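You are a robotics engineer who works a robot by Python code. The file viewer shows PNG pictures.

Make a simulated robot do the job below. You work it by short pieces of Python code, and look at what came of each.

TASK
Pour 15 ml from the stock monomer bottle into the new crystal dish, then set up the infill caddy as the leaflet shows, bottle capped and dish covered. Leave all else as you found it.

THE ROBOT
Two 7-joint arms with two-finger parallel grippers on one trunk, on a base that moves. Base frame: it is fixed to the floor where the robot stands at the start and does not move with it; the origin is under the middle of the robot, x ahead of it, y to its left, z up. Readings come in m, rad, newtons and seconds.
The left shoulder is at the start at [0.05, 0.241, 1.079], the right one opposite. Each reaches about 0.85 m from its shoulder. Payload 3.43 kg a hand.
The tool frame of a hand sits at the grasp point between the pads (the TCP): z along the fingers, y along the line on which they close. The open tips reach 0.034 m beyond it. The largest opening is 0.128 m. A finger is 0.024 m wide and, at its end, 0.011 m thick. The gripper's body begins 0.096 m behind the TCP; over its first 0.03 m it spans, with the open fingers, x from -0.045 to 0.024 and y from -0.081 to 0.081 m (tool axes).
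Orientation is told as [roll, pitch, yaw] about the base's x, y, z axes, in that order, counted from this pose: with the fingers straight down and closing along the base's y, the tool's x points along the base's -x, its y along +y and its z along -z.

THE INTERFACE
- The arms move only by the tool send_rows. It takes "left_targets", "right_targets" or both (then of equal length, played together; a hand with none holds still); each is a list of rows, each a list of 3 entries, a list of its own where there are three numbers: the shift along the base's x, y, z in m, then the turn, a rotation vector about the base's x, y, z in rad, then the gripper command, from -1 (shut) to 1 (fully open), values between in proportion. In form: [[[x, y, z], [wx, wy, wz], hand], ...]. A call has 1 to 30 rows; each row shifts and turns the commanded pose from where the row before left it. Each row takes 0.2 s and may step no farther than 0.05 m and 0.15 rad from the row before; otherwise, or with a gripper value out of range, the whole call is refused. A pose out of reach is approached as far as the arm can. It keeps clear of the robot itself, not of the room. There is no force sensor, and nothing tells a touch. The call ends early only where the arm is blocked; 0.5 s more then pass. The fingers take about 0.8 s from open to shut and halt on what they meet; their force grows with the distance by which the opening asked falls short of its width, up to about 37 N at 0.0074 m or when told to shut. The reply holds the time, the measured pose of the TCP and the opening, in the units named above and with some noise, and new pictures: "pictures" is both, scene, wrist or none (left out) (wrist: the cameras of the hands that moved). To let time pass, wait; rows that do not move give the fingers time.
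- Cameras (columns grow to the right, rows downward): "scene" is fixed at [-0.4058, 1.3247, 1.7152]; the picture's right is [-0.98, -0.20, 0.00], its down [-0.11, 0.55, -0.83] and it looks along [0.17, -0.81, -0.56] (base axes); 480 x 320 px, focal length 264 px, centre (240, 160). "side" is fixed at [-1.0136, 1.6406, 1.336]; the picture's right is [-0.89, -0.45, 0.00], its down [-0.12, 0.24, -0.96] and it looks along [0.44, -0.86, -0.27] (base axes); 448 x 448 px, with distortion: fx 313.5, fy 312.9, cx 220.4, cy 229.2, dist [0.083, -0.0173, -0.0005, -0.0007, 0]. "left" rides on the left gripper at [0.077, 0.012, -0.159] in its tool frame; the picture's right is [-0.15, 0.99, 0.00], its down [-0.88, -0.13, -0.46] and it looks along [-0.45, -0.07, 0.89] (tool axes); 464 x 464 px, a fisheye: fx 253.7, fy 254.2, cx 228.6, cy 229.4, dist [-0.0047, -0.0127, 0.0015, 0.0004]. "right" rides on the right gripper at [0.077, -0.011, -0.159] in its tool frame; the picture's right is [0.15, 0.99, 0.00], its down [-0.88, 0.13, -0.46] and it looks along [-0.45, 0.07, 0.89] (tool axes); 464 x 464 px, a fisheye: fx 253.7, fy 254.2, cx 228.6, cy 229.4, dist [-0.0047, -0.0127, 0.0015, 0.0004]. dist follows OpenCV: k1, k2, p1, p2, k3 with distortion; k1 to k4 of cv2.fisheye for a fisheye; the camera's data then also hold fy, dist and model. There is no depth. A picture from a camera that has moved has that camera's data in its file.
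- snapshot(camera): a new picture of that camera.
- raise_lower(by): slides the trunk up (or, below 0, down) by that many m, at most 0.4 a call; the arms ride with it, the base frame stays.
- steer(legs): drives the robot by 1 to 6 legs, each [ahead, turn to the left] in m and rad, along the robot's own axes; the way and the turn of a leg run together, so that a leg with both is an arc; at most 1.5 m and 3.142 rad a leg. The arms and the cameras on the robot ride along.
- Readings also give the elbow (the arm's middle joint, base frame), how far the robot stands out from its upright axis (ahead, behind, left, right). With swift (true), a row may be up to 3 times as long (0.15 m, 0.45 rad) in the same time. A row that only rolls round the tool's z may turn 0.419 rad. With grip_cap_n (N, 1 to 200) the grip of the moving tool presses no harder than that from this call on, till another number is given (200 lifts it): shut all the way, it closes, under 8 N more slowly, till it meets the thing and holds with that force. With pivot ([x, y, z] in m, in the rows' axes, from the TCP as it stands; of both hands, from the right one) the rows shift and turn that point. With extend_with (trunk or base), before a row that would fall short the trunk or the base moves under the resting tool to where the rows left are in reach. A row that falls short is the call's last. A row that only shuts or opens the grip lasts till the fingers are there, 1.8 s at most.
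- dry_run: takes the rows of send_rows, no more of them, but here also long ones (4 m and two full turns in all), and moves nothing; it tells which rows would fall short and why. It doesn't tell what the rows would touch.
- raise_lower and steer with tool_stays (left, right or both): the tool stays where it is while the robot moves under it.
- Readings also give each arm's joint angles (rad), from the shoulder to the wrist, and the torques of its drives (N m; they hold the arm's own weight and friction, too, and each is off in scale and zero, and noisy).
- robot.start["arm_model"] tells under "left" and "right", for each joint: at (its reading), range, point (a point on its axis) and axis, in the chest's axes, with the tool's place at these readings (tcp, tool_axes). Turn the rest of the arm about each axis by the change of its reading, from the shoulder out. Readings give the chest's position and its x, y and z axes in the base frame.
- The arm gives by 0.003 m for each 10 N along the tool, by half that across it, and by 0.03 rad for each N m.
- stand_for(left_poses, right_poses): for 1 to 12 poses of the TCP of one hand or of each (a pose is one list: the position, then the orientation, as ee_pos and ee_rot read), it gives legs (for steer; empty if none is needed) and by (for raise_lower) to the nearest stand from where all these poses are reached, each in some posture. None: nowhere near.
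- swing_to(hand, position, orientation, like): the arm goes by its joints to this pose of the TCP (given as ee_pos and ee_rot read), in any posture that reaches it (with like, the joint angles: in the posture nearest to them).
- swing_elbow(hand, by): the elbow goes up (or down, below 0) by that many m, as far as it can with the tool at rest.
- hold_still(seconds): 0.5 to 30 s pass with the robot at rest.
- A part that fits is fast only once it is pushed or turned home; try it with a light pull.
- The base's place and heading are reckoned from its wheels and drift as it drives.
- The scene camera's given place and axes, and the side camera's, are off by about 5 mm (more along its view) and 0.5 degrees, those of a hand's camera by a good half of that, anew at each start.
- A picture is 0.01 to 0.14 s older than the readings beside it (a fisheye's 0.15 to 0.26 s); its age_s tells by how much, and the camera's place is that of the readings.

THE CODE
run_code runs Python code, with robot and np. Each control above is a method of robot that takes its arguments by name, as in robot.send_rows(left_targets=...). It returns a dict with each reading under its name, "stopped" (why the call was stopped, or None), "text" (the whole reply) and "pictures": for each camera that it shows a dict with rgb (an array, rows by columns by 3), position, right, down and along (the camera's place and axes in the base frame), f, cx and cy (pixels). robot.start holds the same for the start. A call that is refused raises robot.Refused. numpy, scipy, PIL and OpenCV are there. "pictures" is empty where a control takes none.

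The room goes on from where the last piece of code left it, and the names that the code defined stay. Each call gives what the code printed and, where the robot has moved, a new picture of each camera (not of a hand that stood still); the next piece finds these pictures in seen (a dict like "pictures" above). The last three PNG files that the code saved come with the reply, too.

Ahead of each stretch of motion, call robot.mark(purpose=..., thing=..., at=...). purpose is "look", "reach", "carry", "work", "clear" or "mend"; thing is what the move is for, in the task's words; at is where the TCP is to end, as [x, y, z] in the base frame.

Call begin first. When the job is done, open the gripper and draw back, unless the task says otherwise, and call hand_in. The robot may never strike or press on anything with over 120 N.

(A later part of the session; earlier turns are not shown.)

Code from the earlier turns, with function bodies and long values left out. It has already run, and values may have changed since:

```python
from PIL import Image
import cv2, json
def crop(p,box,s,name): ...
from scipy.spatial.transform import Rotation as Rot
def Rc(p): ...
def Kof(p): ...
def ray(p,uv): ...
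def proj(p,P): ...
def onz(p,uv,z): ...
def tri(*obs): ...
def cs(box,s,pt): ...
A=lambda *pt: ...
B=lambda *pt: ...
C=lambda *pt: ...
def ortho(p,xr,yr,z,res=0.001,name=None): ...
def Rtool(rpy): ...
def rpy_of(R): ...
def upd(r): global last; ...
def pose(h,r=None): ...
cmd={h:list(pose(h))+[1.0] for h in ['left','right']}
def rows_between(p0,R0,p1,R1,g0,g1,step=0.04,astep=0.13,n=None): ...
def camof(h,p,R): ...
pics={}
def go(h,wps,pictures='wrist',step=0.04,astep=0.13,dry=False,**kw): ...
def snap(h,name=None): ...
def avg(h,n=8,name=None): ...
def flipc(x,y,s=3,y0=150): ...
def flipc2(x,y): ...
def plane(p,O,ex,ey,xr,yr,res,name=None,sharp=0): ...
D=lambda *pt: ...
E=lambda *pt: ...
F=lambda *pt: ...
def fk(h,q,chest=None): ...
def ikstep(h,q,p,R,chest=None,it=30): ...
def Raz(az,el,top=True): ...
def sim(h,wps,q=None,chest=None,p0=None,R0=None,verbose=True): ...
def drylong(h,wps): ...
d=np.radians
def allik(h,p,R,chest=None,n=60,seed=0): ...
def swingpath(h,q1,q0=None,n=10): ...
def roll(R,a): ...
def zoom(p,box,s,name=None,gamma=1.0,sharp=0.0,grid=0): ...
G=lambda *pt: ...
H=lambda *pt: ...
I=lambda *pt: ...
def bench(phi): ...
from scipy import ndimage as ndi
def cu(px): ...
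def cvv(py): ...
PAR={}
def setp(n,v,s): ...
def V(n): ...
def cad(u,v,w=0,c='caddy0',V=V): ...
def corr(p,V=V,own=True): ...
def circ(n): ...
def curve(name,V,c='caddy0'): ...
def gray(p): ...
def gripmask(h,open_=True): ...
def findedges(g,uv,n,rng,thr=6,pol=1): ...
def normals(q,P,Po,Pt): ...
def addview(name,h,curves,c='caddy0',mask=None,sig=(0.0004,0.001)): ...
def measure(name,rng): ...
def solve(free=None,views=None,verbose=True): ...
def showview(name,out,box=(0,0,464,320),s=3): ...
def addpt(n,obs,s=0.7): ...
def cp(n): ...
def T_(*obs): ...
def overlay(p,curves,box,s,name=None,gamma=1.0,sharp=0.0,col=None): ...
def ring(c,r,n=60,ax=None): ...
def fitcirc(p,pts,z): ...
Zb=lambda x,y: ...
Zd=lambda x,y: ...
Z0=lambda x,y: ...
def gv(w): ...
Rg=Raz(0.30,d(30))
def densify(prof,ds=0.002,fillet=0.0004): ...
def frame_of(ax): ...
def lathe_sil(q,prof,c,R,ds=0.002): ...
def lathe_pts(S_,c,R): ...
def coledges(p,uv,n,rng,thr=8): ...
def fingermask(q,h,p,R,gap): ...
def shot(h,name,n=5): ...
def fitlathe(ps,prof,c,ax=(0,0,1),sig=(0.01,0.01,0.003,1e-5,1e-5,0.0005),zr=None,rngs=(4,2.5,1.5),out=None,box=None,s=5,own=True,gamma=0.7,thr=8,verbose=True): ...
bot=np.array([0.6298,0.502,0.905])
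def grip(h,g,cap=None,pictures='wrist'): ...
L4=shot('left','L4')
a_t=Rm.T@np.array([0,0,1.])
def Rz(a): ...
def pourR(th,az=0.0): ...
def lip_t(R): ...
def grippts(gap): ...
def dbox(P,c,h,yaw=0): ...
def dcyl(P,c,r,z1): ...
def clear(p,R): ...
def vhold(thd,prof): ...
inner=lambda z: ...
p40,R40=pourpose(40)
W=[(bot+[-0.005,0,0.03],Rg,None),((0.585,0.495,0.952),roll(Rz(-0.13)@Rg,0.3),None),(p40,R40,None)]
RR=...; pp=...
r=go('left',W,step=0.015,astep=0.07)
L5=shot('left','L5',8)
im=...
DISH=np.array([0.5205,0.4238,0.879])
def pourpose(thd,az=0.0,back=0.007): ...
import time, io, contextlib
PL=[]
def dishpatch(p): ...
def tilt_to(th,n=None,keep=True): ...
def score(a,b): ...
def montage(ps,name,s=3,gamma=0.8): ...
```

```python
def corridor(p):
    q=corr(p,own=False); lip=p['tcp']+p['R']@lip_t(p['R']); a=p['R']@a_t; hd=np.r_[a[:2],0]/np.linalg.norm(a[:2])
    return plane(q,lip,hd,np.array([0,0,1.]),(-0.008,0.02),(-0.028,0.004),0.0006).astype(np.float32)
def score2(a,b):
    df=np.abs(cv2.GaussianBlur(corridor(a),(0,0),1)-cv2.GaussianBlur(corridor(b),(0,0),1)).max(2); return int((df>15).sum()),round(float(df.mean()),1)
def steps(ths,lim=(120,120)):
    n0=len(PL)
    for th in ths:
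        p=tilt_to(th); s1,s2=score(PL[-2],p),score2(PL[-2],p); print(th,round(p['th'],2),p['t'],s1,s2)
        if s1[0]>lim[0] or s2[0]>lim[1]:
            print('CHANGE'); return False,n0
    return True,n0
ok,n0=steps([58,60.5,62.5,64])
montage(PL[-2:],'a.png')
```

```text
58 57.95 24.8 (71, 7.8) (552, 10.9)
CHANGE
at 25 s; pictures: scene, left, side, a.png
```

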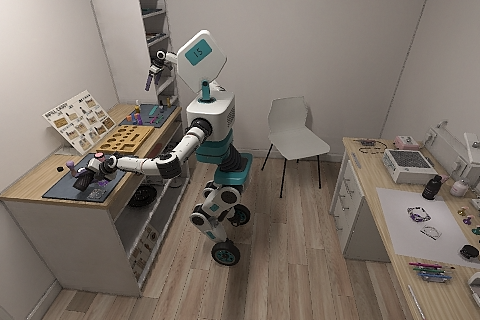

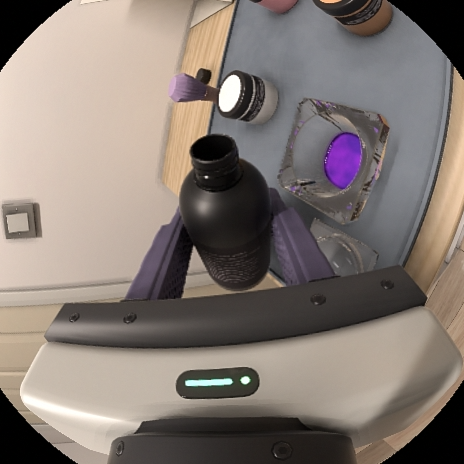

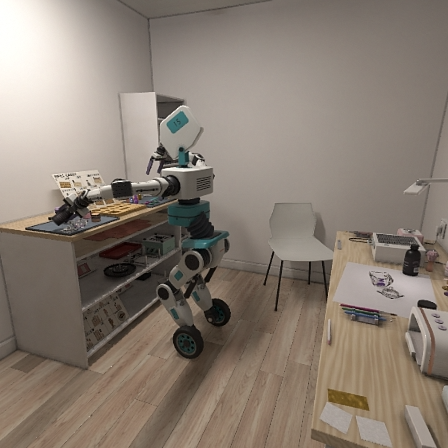

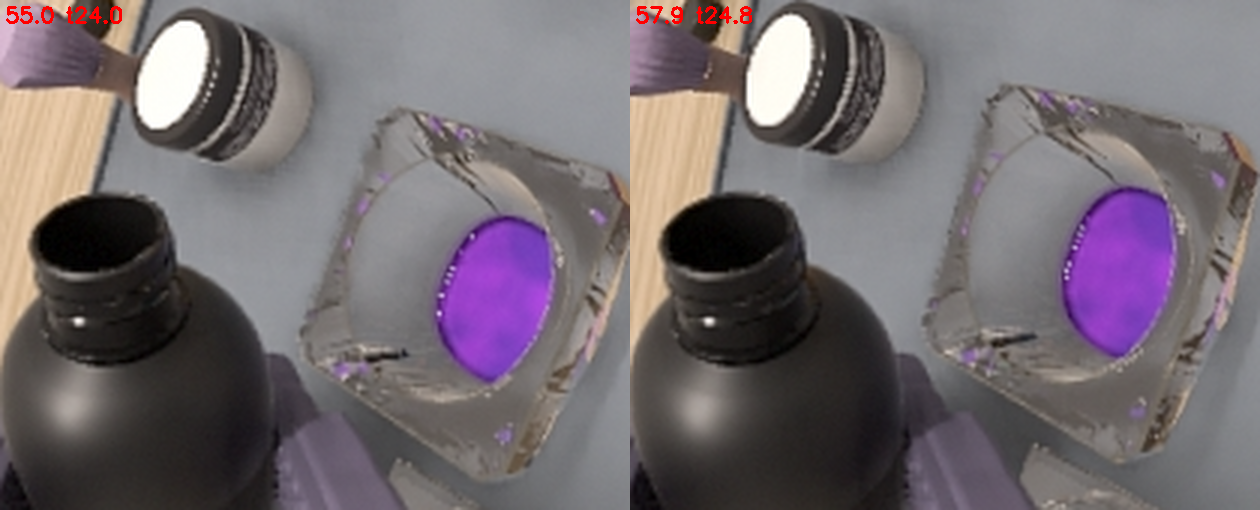

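```python
def nd(A_,B_,m=None,thr=14):
    A_,B_=cv2.GaussianBlur(A_,(0,0),1.2),cv2.GaussianBlur(B_,(0,0),1.2)
    if m is None: m=np.ones(A_.shape[:2],bool)
    g=np.median(A_[m]/np.maximum(B_[m],1),0); df=np.abs(A_-B_*g).max(2)[m]; return int((df>thr).sum()),round(float(df.mean()),1)
def wallpatch(p,r=0.026):
    q=corr(p,own=False); ph=np.linspace(-0.6,0.6,41); zs=np.arange(0.872,0.8485,-0.0005)
    X=np.stack([DISH[0]+r*np.cos(ph)[None]+0*zs[:,None],DISH[1]+r*np.sin(ph)[None]+0*zs[:,None],zs[:,None]+0*ph[None]],-1); uv=proj(q,X).astype(np.float32)
    return cv2.remap(p.get('f32',p['rgb'].astype(np.float32)),uv[...,0],uv[...,1],cv2.INTER_LINEAR)
def violet(im): return (im[...,0]+im[...,2])/2-im[...,1]
def floorcol(p):
    im=dishpatch(p); v=violet(im); m=ndi.binary_erosion(v>30,iterations=3); return im[m].mean(0).round() if m.any() else None
def steps(ths,lim=60):
    for th in ths:
        p=tilt_to(th); s1=nd(wallpatch(PL[-2]),wallpatch(p)); vc=int((violet(corridor(p))>12).sum()); vw=int((violet(wallpatch(p))>12).sum())
        print(th,round(p['th'],2),p['t'],'wall',s1,'violet stream',vc,'violet wall',vw,'floor',floorcol(p),'corr',nd(corridor(PL[-2]),corridor(p)))
        if s1[0]>lim or vc>15 or vw>60:
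            print('CHANGE'); return False
    return True
for a,b in zip(PL[:-1],PL[1:]): print(nd(wallpatch(a),wallpatch(b)),int((violet(corridor(b))>12).sum()),int((violet(wallpatch(b))>12).sum()),floorcol(b))
steps([60.5,62.5,64.3])
montage(PL[-2:],'a.png')
```

```text
(0, 1.4) 0 0 [123.  46. 183.]
(0, 1.4) 0 0 [117.  43. 175.]
60.5 60.48 25.4 wall (0, 1.8) violet stream 0 violet wall 0 floor [113.  41. 170.] corr (157, 3.4)
62.5 62.29 26.1 wall (0, 1.2) violet stream 0 violet wall 0 floor [119.  44. 177.] corr (204, 4.8)
64.3 64.09 26.8 wall (0, 1.2) violet stream 0 violet wall 0 floor [119.  44. 177.] corr (267, 6.0)
at 27 s; pictures: scene, left, side, a.png
```

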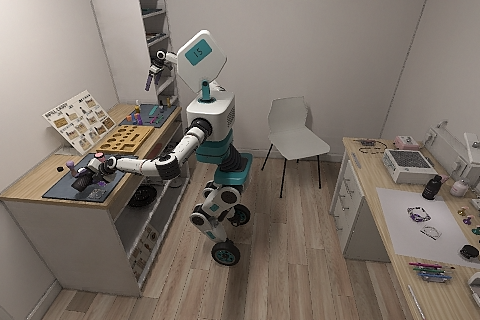

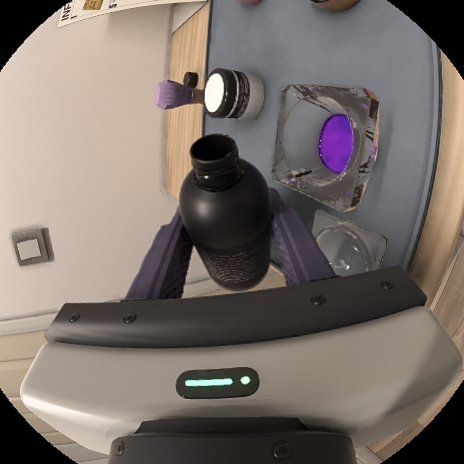

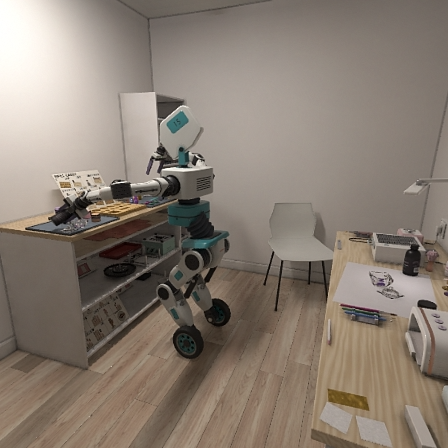

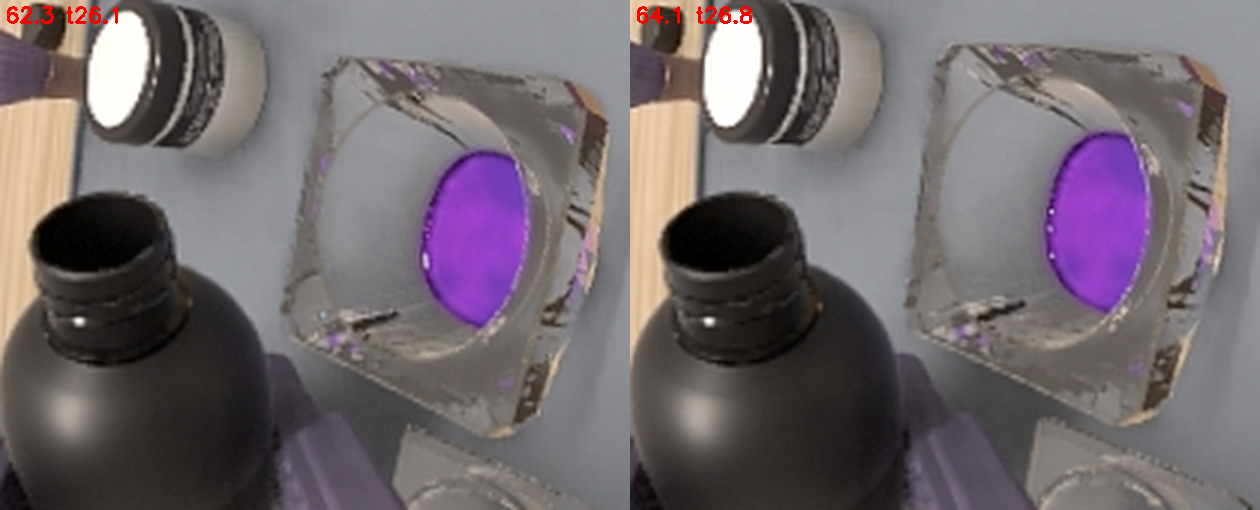

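```python
steps([65.8,67.2,68.5,69.6])
montage(PL[-2:],'a.png')
```

```text
65.8 65.68 27.3 wall (0, 1.7) violet stream 4 violet wall 0 floor [116.  43. 173.] corr (925, 15.5)
67.2 67.08 27.8 wall (0, 1.8) violet stream 0 violet wall 0 floor [118.  44. 175.] corr (982, 17.9)
68.5 68.29 28.4 wall (0, 2.3) violet stream 0 violet wall 0 floor [108.  39. 161.] corr (1029, 18.5)
69.6 69.64 28.9 wall (0, 1.6) violet stream 0 violet wall 0 floor [107.  39. 160.] corr (322, 10.5)
at 29 s; pictures: scene, left, side, a.png
```

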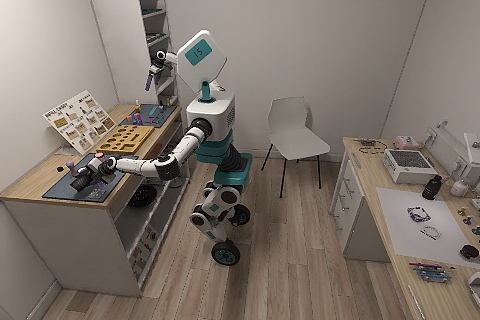

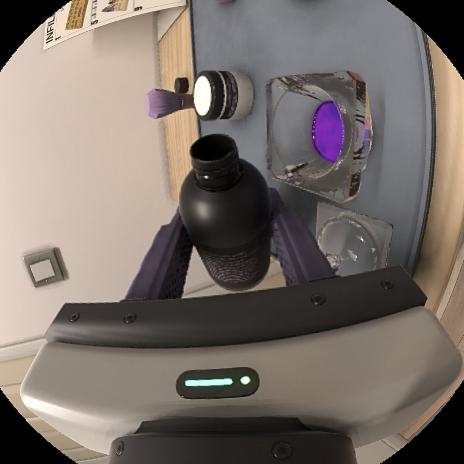

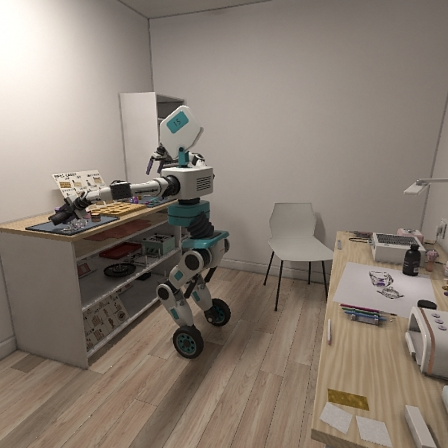

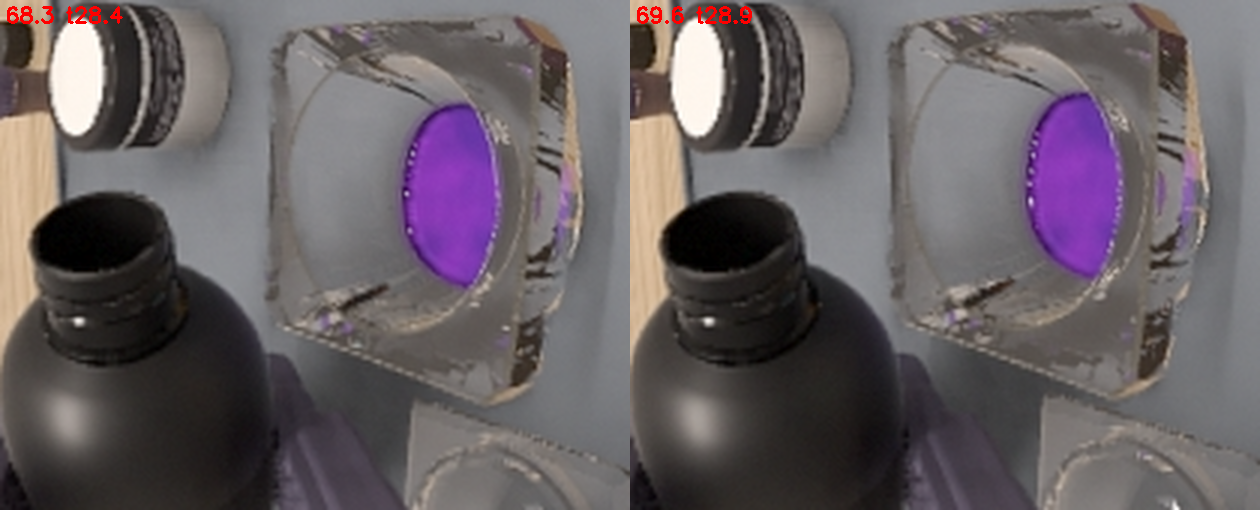

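```python
steps([70.6,71.5,72.3,73.1])
montage(PL[-2:],'a.png')
```

```text
70.6 70.38 29.4 wall (0, 1.0) violet stream 0 violet wall 0 floor [116.  43. 172.] corr (661, 11.4)
71.5 71.4 29.9 wall (0, 1.7) violet stream 0 violet wall 0 floor [114.  41. 168.] corr (356, 6.2)
72.3 72.55 30.4 wall (0, 1.5) violet stream 0 violet wall 0 floor [116.  42. 171.] corr (152, 4.9)
73.1 73.18 30.9 wall (0, 1.3) violet stream 0 violet wall 0 floor [113.  41. 167.] corr (673, 11.2)
at 31 s; pictures: scene, left, side, a.png
```

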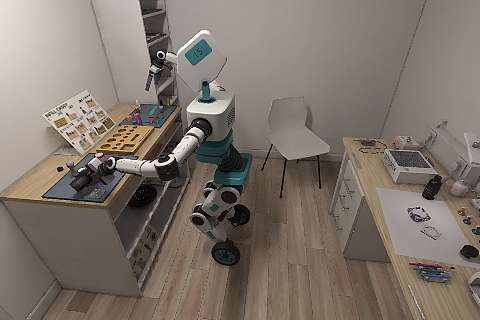

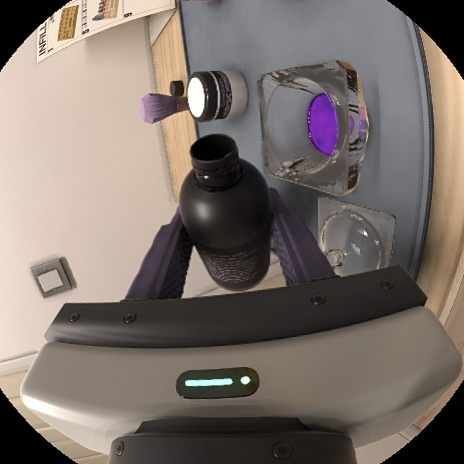

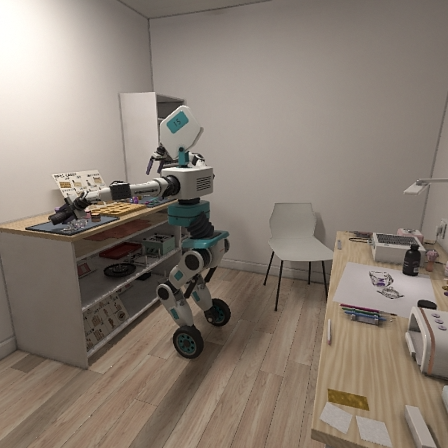

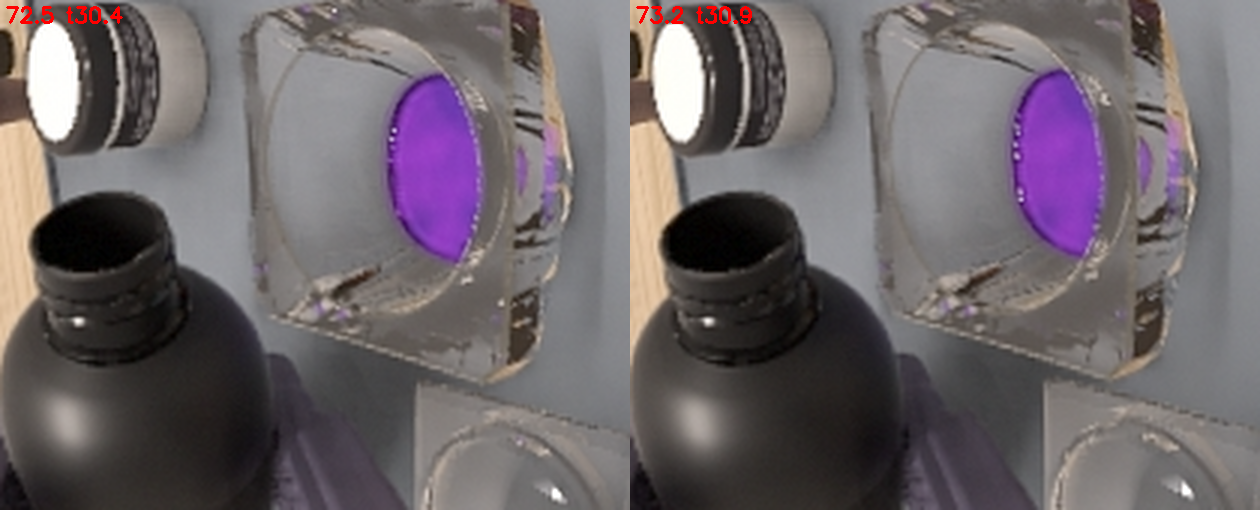

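```python
mm_=np.zeros((464,464),np.uint8); cv2.ellipse(mm_,(213,148),(17,9),-10,0,360,1,-1); mm_=mm_>0
def mouthv(p): return round(float(cv2.GaussianBlur(p['rgb'].astype(np.float32),(0,0),1.0).max(2)[mm_].max()),1)
def gb(p): f=floorcol(p); return f[1]/f[2]
def steps(ths,lim=25):
    for th in ths:
        p=tilt_to(th); a=PL[-2]; s1=nd(wallpatch(a),wallpatch(p),thr=11); vc=int((violet(corridor(p))>12).sum()); vw=int((violet(wallpatch(p))>12).sum())
        print(th,round(p['th'],2),p['t'],'wall',s1,'violet stream',vc,'violet wall',vw,'floor',round(gb(p),3),'mouth',mouthv(p))
        if s1[0]>lim or vc>15 or vw>40 or abs(gb(p)-gb(a))>0.02 or mouthv(p)-mouthv(a)>12:
            print('CHANGE'); return False
    return True
def montage(ps,name,s=3,gamma=0.8,box=(180,35,380,185)):
    ims=[]
    for p in ps:
        im=zoom(p,box,s,gamma=gamma); cv2.putText(im,'%.1f t%.1f'%(p['th'],p['t']),(5,22),0,0.7,(255,0,0),2); ims.append(im)
    if len(ims)%2 and len(ims)>1: ims.append(ims[0]*0)
    Image.fromarray(ims[0] if len(ims)==1 else np.vstack([np.hstack(ims[i:i+2]) for i in range(0,len(ims),2)])).save(name)
print([mouthv(p) for p in PL])
steps([73.8,74.5,75.1,75.7])
montage(PL[-1:],'a.png')
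```

```text
[13.4, 14.8, 14.4, 14.5, 16.3, 18.7, 18.0, 17.9, 18.2, 17.1, 19.4, 20.2, 20.8, 20.3]
73.8 73.57 31.5 wall (0, 1.7) violet stream 0 violet wall 0 floor 0.246 mouth 20.7
74.5 74.59 32.0 wall (0, 2.6) violet stream 0 violet wall 0 floor 0.251 mouth 21.2
75.1 74.97 32.7 wall (0, 1.8) violet stream 0 violet wall 0 floor 0.246 mouth 21.1
75.7 75.2 33.2 wall (0, 0.8) violet stream 0 violet wall 0 floor 0.247 mouth 19.7
at 33 s; pictures: scene, side, a.png
```

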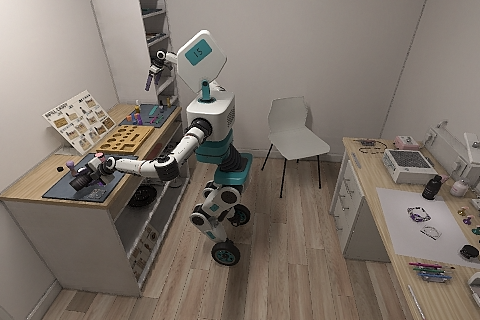

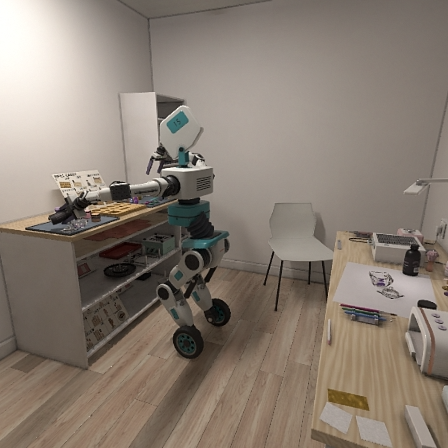

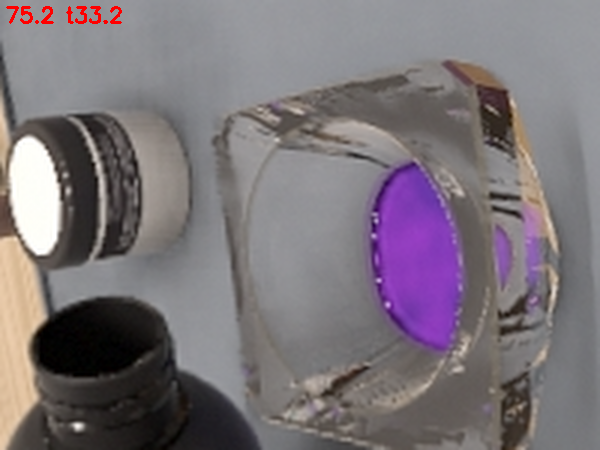

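```python
steps([76.3,77.0,77.7,78.4])
montage(PL[-1:],'a.png')
```

```text
76.3 76.05 35.1 wall (0, 1.3) violet stream 0 violet wall 0 floor 0.256 mouth 19.6
77.0 77.23 35.6 wall (0, 1.4) violet stream 0 violet wall 0 floor 0.242 mouth 16.6
77.7 77.77 36.3 wall (0, 0.9) violet stream 0 violet wall 0 floor 0.25 mouth 15.3
78.4 78.69 37.0 wall (0, 1.8) violet stream 0 violet wall 0 floor 0.248 mouth 17.4
at 37 s; pictures: scene, left, side, a.png
```

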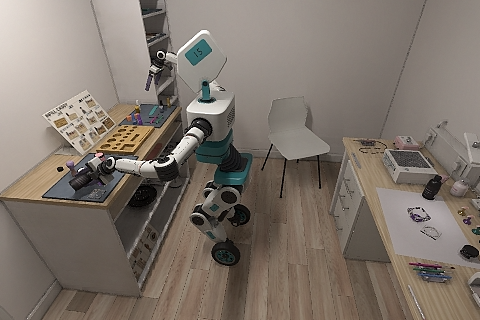

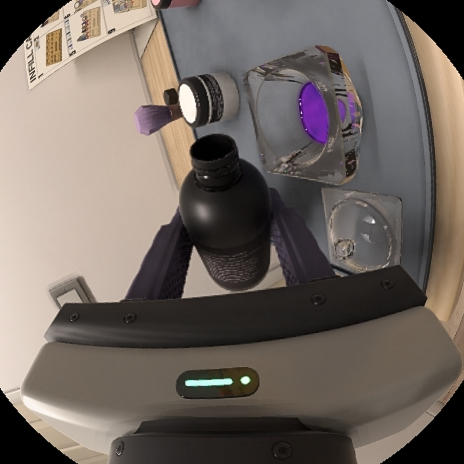

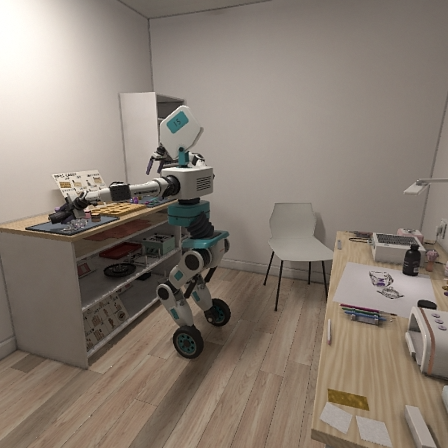

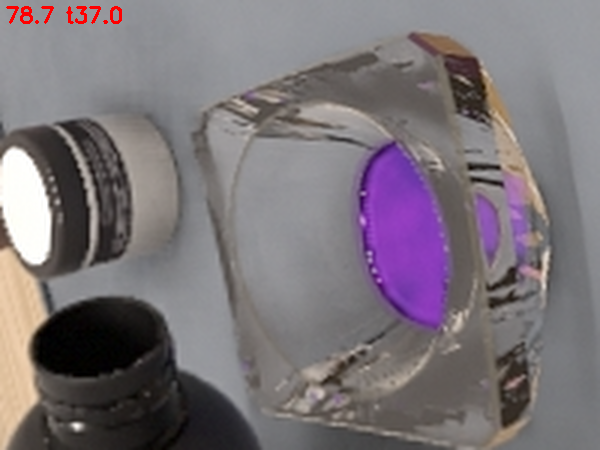

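```python
p=shot('left','P78',8)
lip=p['tcp']+p['R']@lip_t(p['R']); print(lip,proj(corr(p),lip),proj(corr(p),[lip[0],lip[1],0.848]))
zoom(p,(185,55,365,190),7,'a.png',gamma=0.7,sharp=0.3)
def edgez(p):
    q=corr(p,own=False); zs=np.arange(0.870,0.838,-0.0001); out=[]
    v=q['position'][:2]-DISH[:2]; a0=np.arctan2(-v[1],-v[0])
    img=violet(p.get('f32',p['rgb'].astype(np.float32)))
    for ph in np.linspace(-0.4,0.4,17):
        X=np.stack([DISH[0]+0.0225*np.cos(ph)+0*zs,DISH[1]+0.0225*np.sin(ph)+0*zs,zs],-1); uv=proj(q,X); pr=ndi.map_coordinates(img,[uv[:,1],uv[:,0]],order=1)
        out.append(zs[np.argmax(pr>30)])
    return round(float(np.median(out)),4)
print([(round(x['th'],1),edgez(x)) for x in PL],edgez(p))
```

```text
[0.5232 0.4303 0.9164] [235.6351 142.4852] [321.6569 121.1118]
[(49.9, 0.8457), (55.0, 0.8461), (57.9, 0.8466), (60.5, 0.8456), (62.3, 0.846), (64.1, 0.8464), (65.7, 0.8462), (67.1, 0.8442), (68.3, 0.8465), (69.6, 0.8473), (70.4, 0.8483), (71.4, 0.8469), (72.5, 0.8456), (73.2, 0.8464), (73.6, 0.8482), (74.6, 0.8447), (75.0, 0.8465), (75.2, 0.8466), (76.1, 0.847), (77.2, 0.8467), (77.8, 0.8475), (78.7, 0.8452)] 0.8485
at 38 s; pictures: a.png
```

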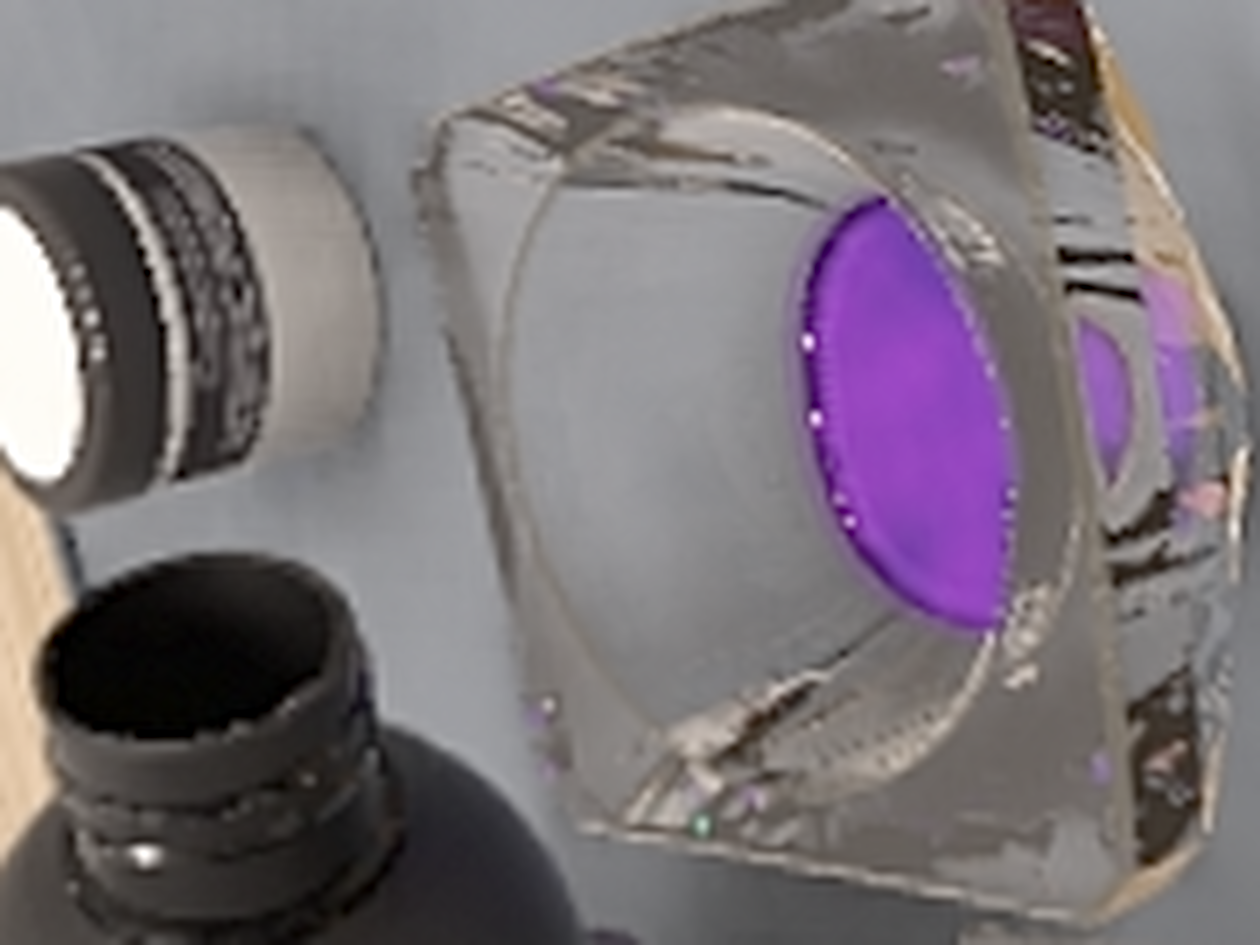

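```python
steps([79.1,79.8,80.5,81.2])
montage(PL[-1:],'a.png')
```

```text
79.1 78.77 38.2 wall (0, 2.2) violet stream 0 violet wall 0 floor 0.251 mouth 19.1
79.8 80.0 38.8 wall (0, 1.6) violet stream 0 violet wall 0 floor 0.252 mouth 17.7
80.5 80.47 39.4 wall (0, 1.3) violet stream 0 violet wall 0 floor 0.252 mouth 18.1
81.2 81.34 40.1 wall (0, 1.6) violet stream 0 violet wall 0 floor 0.248 mouth 15.9
at 40 s; pictures: scene, left, side, a.png
```

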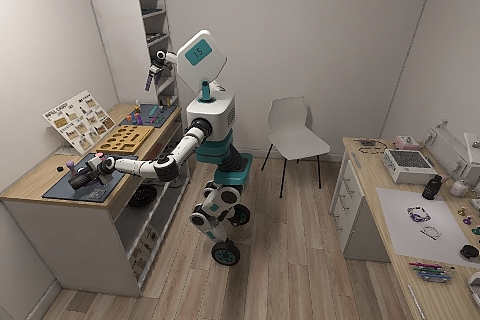

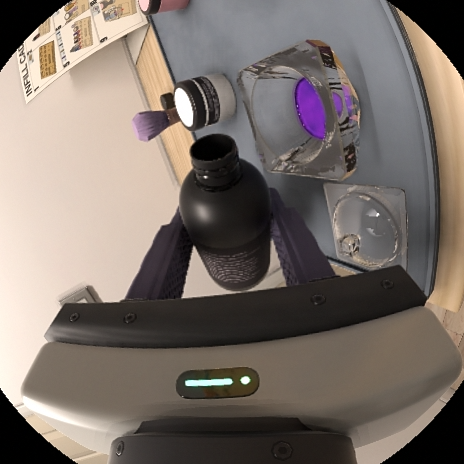

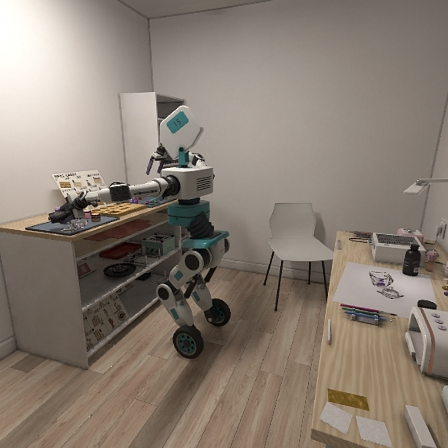

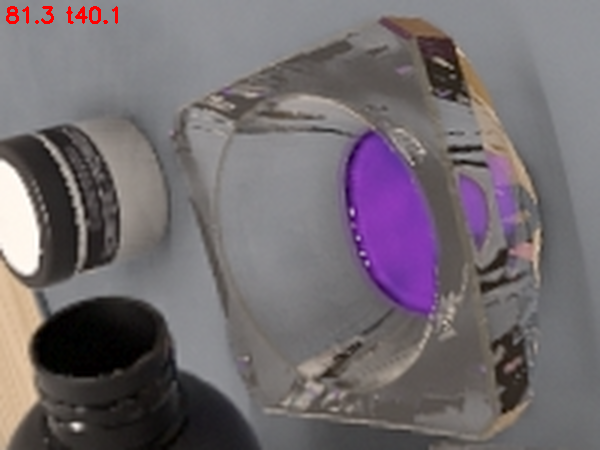

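```python
steps([81.9,82.6,83.3,84.0])
montage(PL[-1:],'a.png')
```

```text
81.9 81.86 41.5 wall (0, 1.0) violet stream 0 violet wall 0 floor 0.252 mouth 17.2
82.6 82.79 42.2 wall (0, 1.1) violet stream 0 violet wall 0 floor 0.256 mouth 17.5
83.3 83.1 42.7 wall (0, 1.4) violet stream 0 violet wall 0 floor 0.253 mouth 17.9
84.0 84.11 43.3 wall (0, 1.5) violet stream 0 violet wall 0 floor 0.252 mouth 38.5
CHANGE
at 43 s; pictures: scene, left, side, a.png
```

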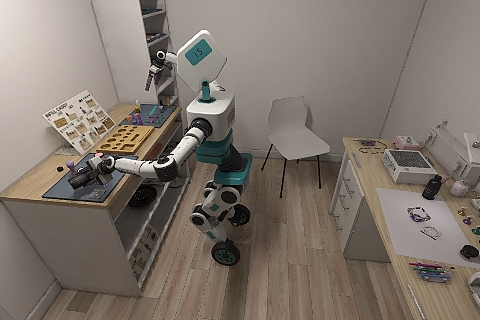

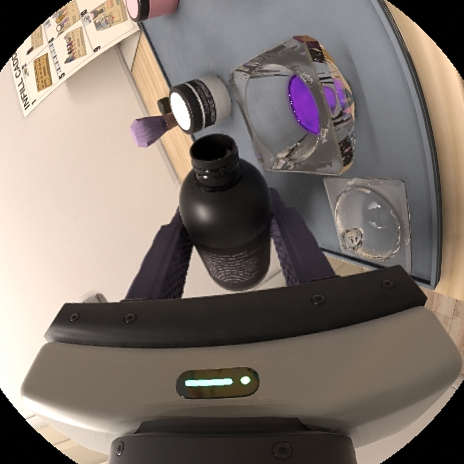

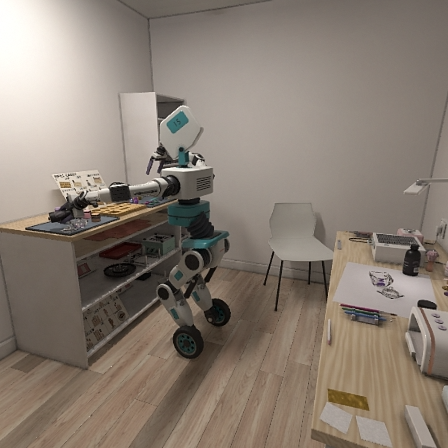

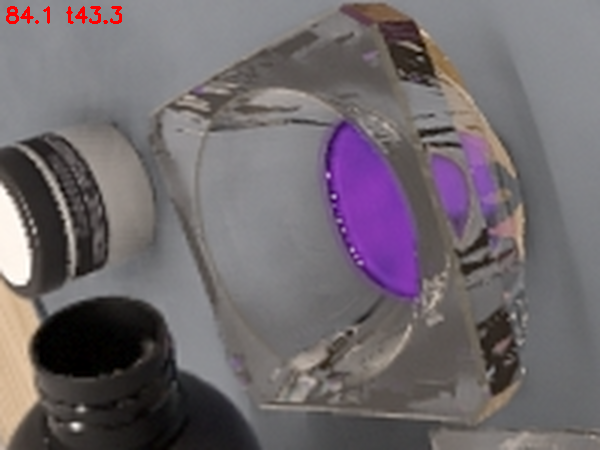

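```python
p=shot('left','P84',4)
ims=[zoom(x,(186,125,256,185),8,gamma=0.45) for x in (pics['P78'],PL[-2],PL[-1],p)]
Image.fromarray(np.vstack([np.hstack(ims[:2]),np.hstack(ims[2:])])).save('a.png')
```

```text
at 44 s; pictures: a.png
```

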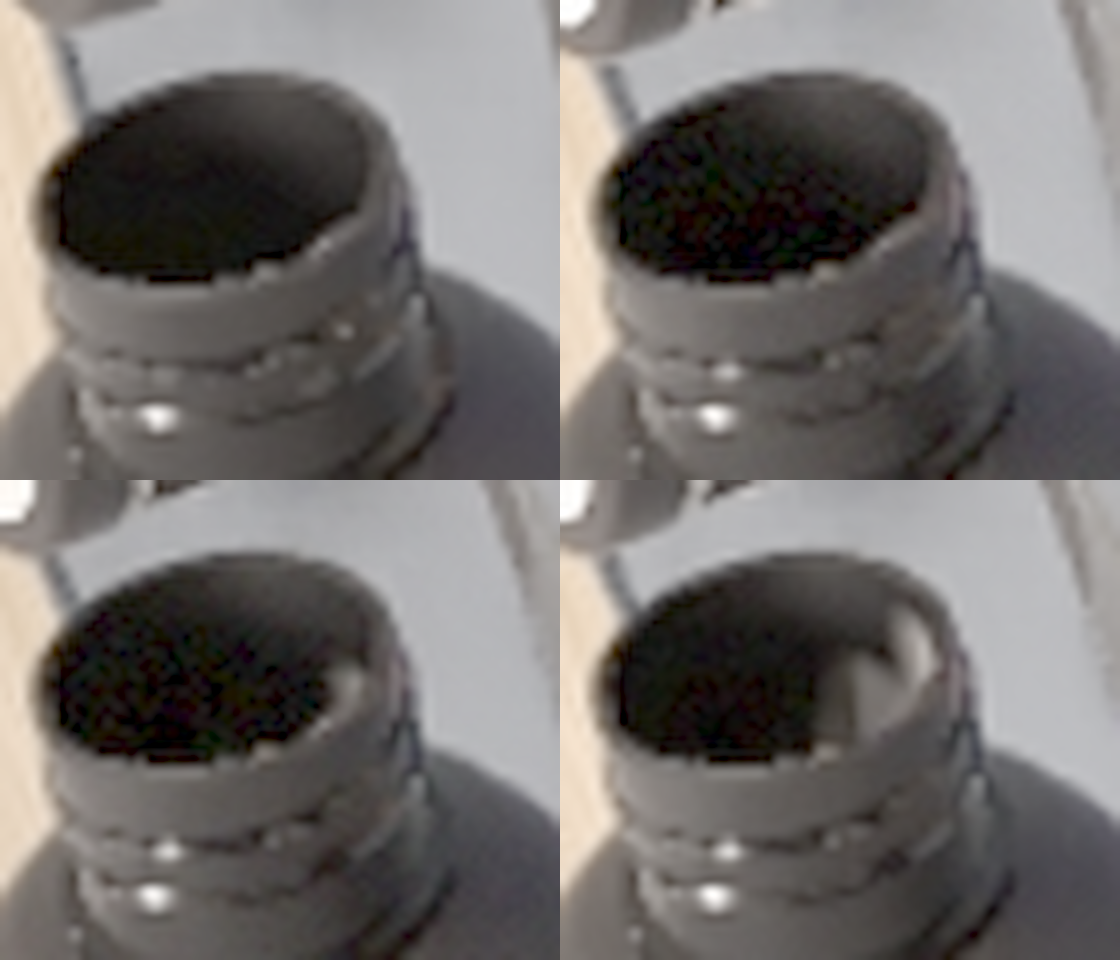

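```python
p2=shot('left','P84b',6)
ims=[zoom(x,(195,55,345,185),4.6,gamma=0.8,sharp=0.3) for x in (p,p2)]
Image.fromarray(np.hstack(ims)).save('a.png')
zoom(p2,(186,125,256,185),8,'b.png',gamma=0.45)
```

```text
at 44 s; pictures: a.png, b.png
```

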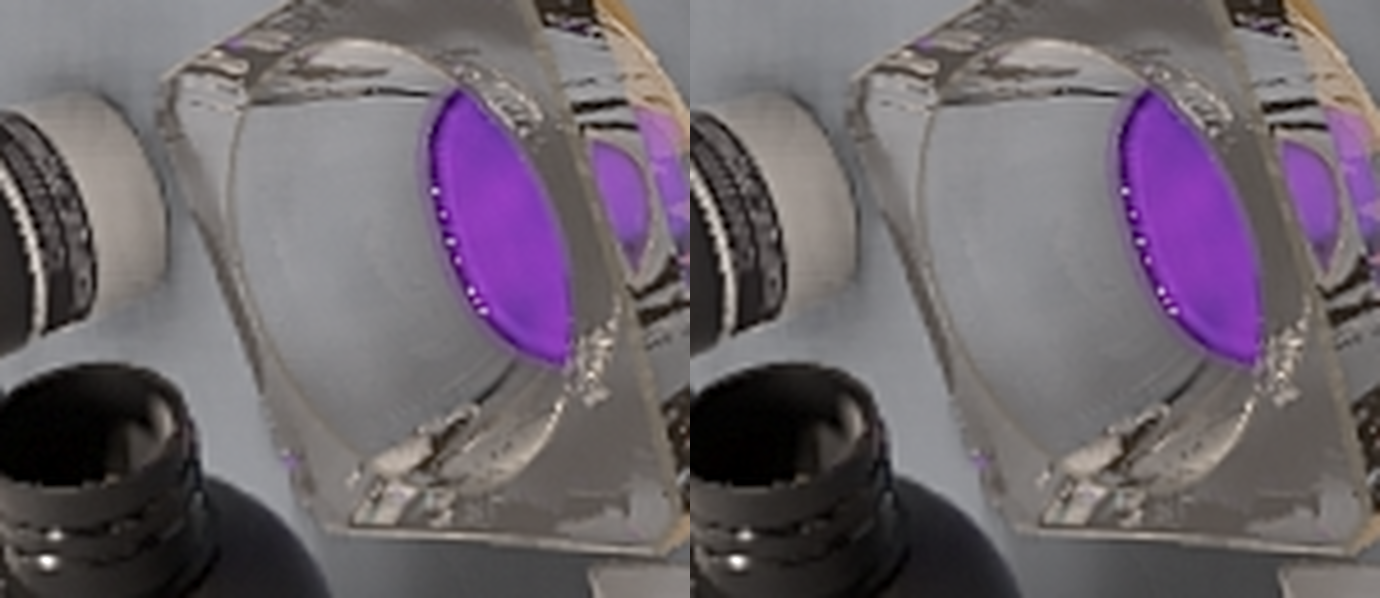

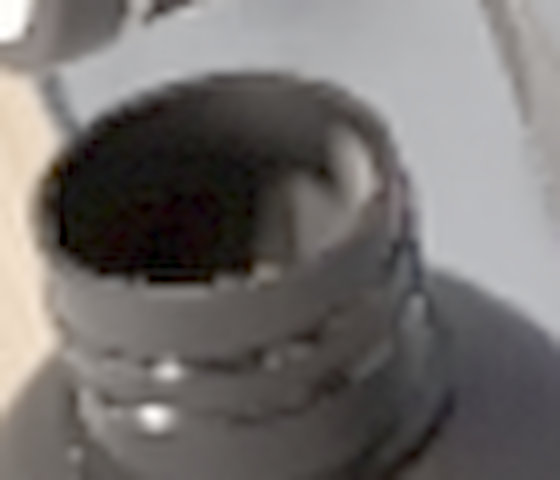

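```python
REF=p2
p=tilt_to(84.6); print(p['th'],p['t'])
seq=[p]; t0=time.time()
for i in range(3):
    time.sleep(0.3); q=snap('left'); q['th']=p['th']; q['t']=time.time()-t0; q['hand']='left'; seq.append(q)
montage(seq,'a.png',s=4,box=(195,55,345,185))
```

```text
84.42211589149676 44.6
at 45 s; pictures: scene, side, a.png
```

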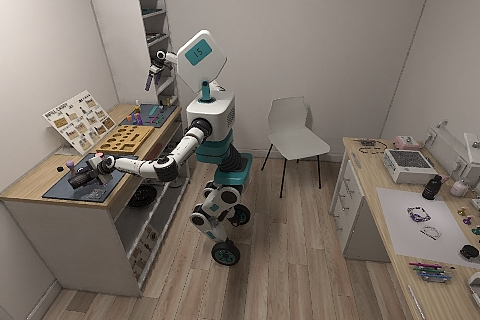

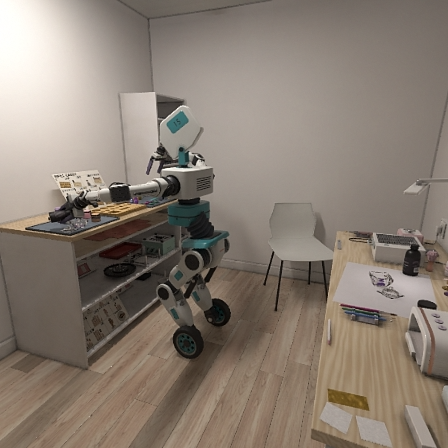

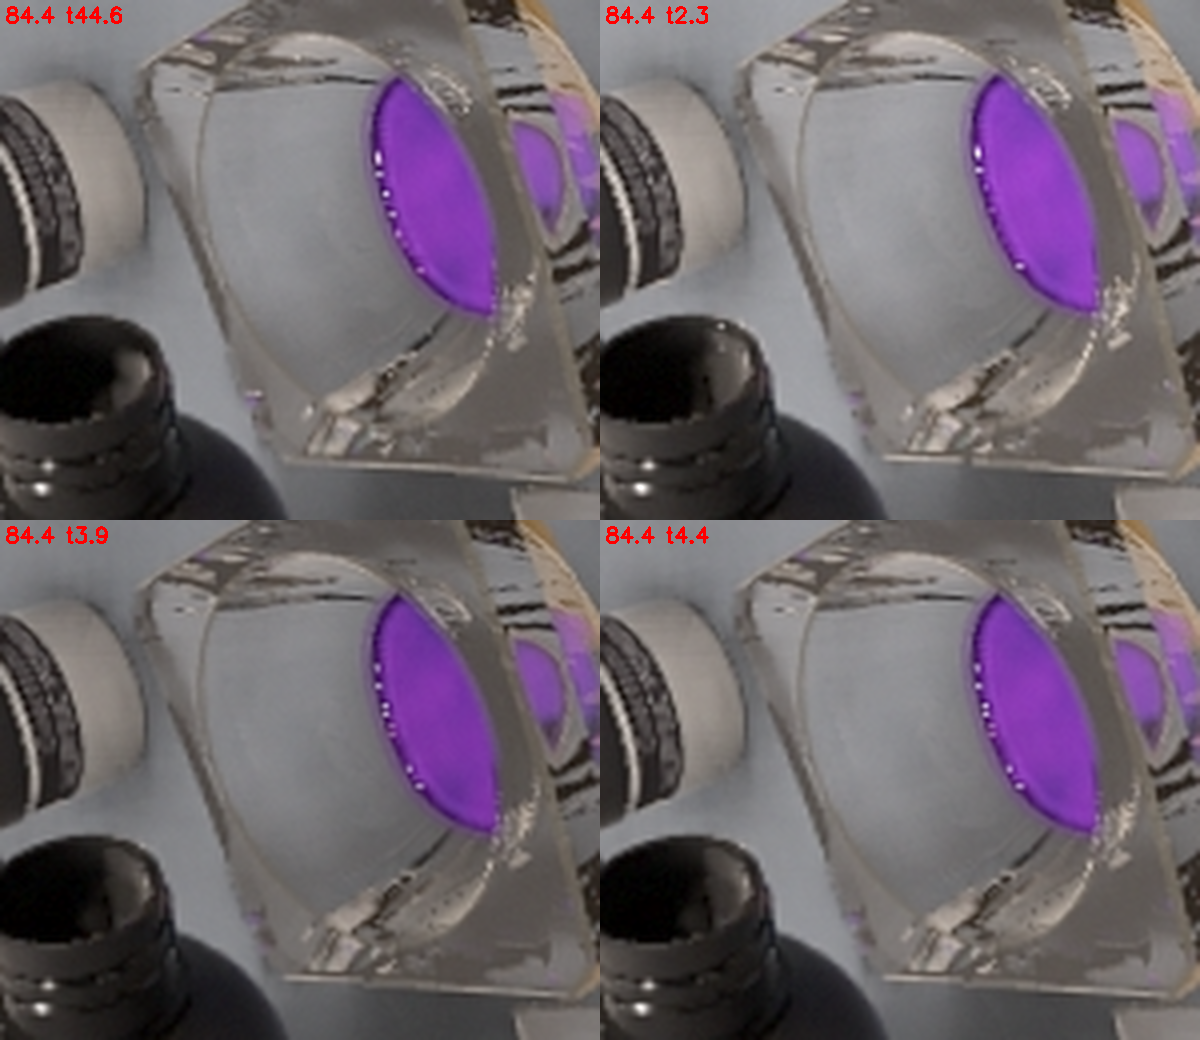

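```python
def watch(th,n=2):
    p=tilt_to(th); print(p['th'],p['t'])
    seq=[p]; t0=time.time()
    for i in range(n):
        q=snap('left'); q['th']=p['th']; q['t']=time.time()-t0; q['hand']='left'; seq.append(q)
    return seq
def camtilt(q):
    return float(np.degrees(np.arccos((Rc(q)@np.linalg.inv(Rc(L4))@(L4['R']@a_t))[2])))
print([round(camtilt(q),2) for q in seq],camtilt(REF))
seq=watch(85.1,1)
print([round(camtilt(q),2) for q in seq])
montage(seq,'a.png',s=4,box=(195,55,345,185))
```

```text
[84.41, 84.43, 84.43, 84.43] 84.10597390143765
84.76228566636097 45.6
[84.87, 84.88]
at 46 s; pictures: scene, side, a.png
```

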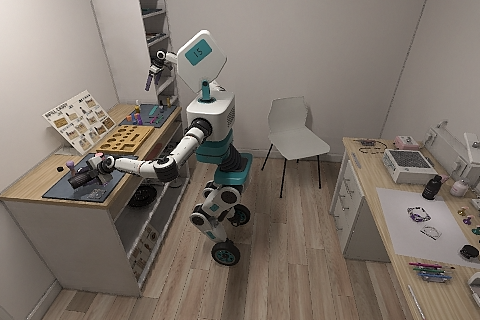

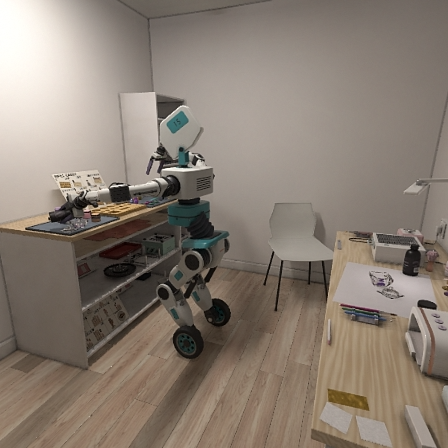

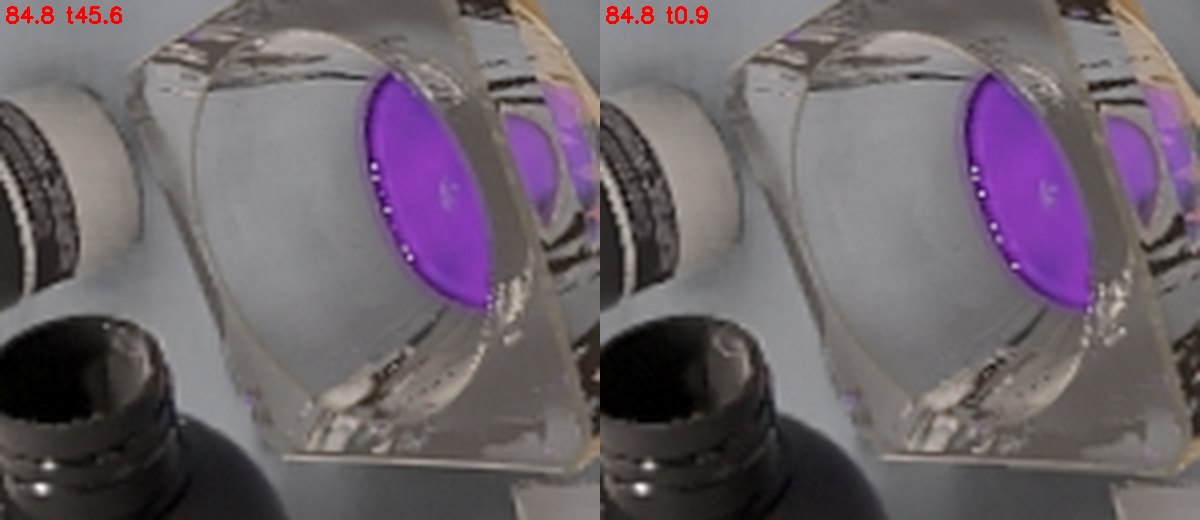

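```python
def hold(s,n=3):
    r=upd(robot.hold_still(seconds=s)); q=avg('left',n); q['hand']='left'; q['th']=camtilt(q); q['t']=r['t']; q['tcp'],q['R']=pose('left'); PL.append(q); return q
a=hold(0.7,1); b=hold(1.0,3)
montage([a,b],'a.png',s=4.6,box=(195,55,345,185))
```

```text
at 48 s; pictures: scene, side, a.png
```

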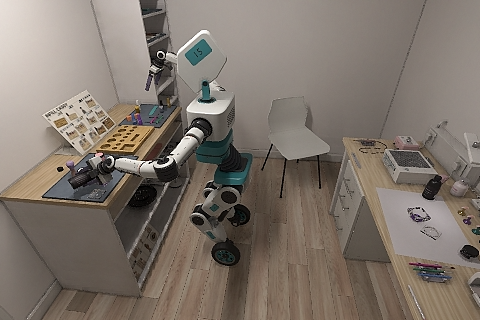

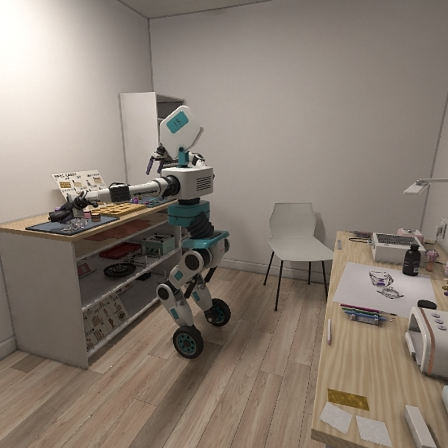

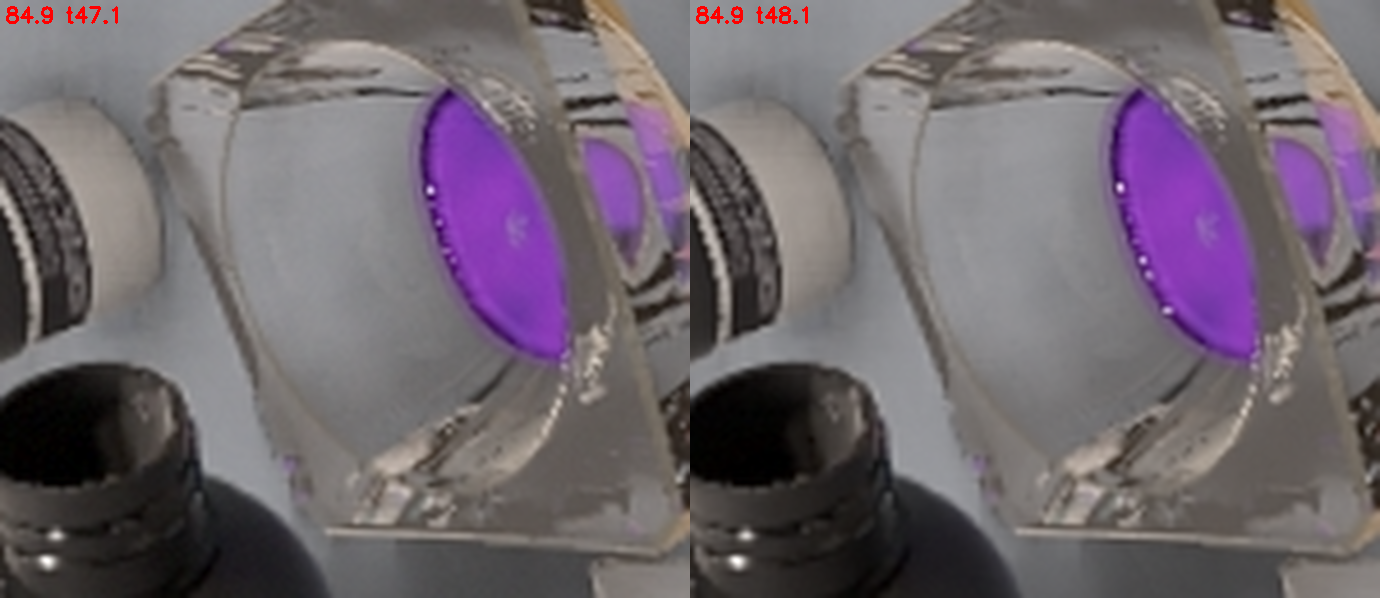

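```python
REF2=b
seq=watch(85.6,1); print([round(camtilt(q),2) for q in seq])
seq.append(hold(0.7,1)); seq.append(hold(1.0,2))
montage(seq,'a.png',s=4,box=(195,55,345,185))
```

```text
85.63758920304609 48.6
[85.61, 85.62]
at 51 s; pictures: scene, side, a.png
```

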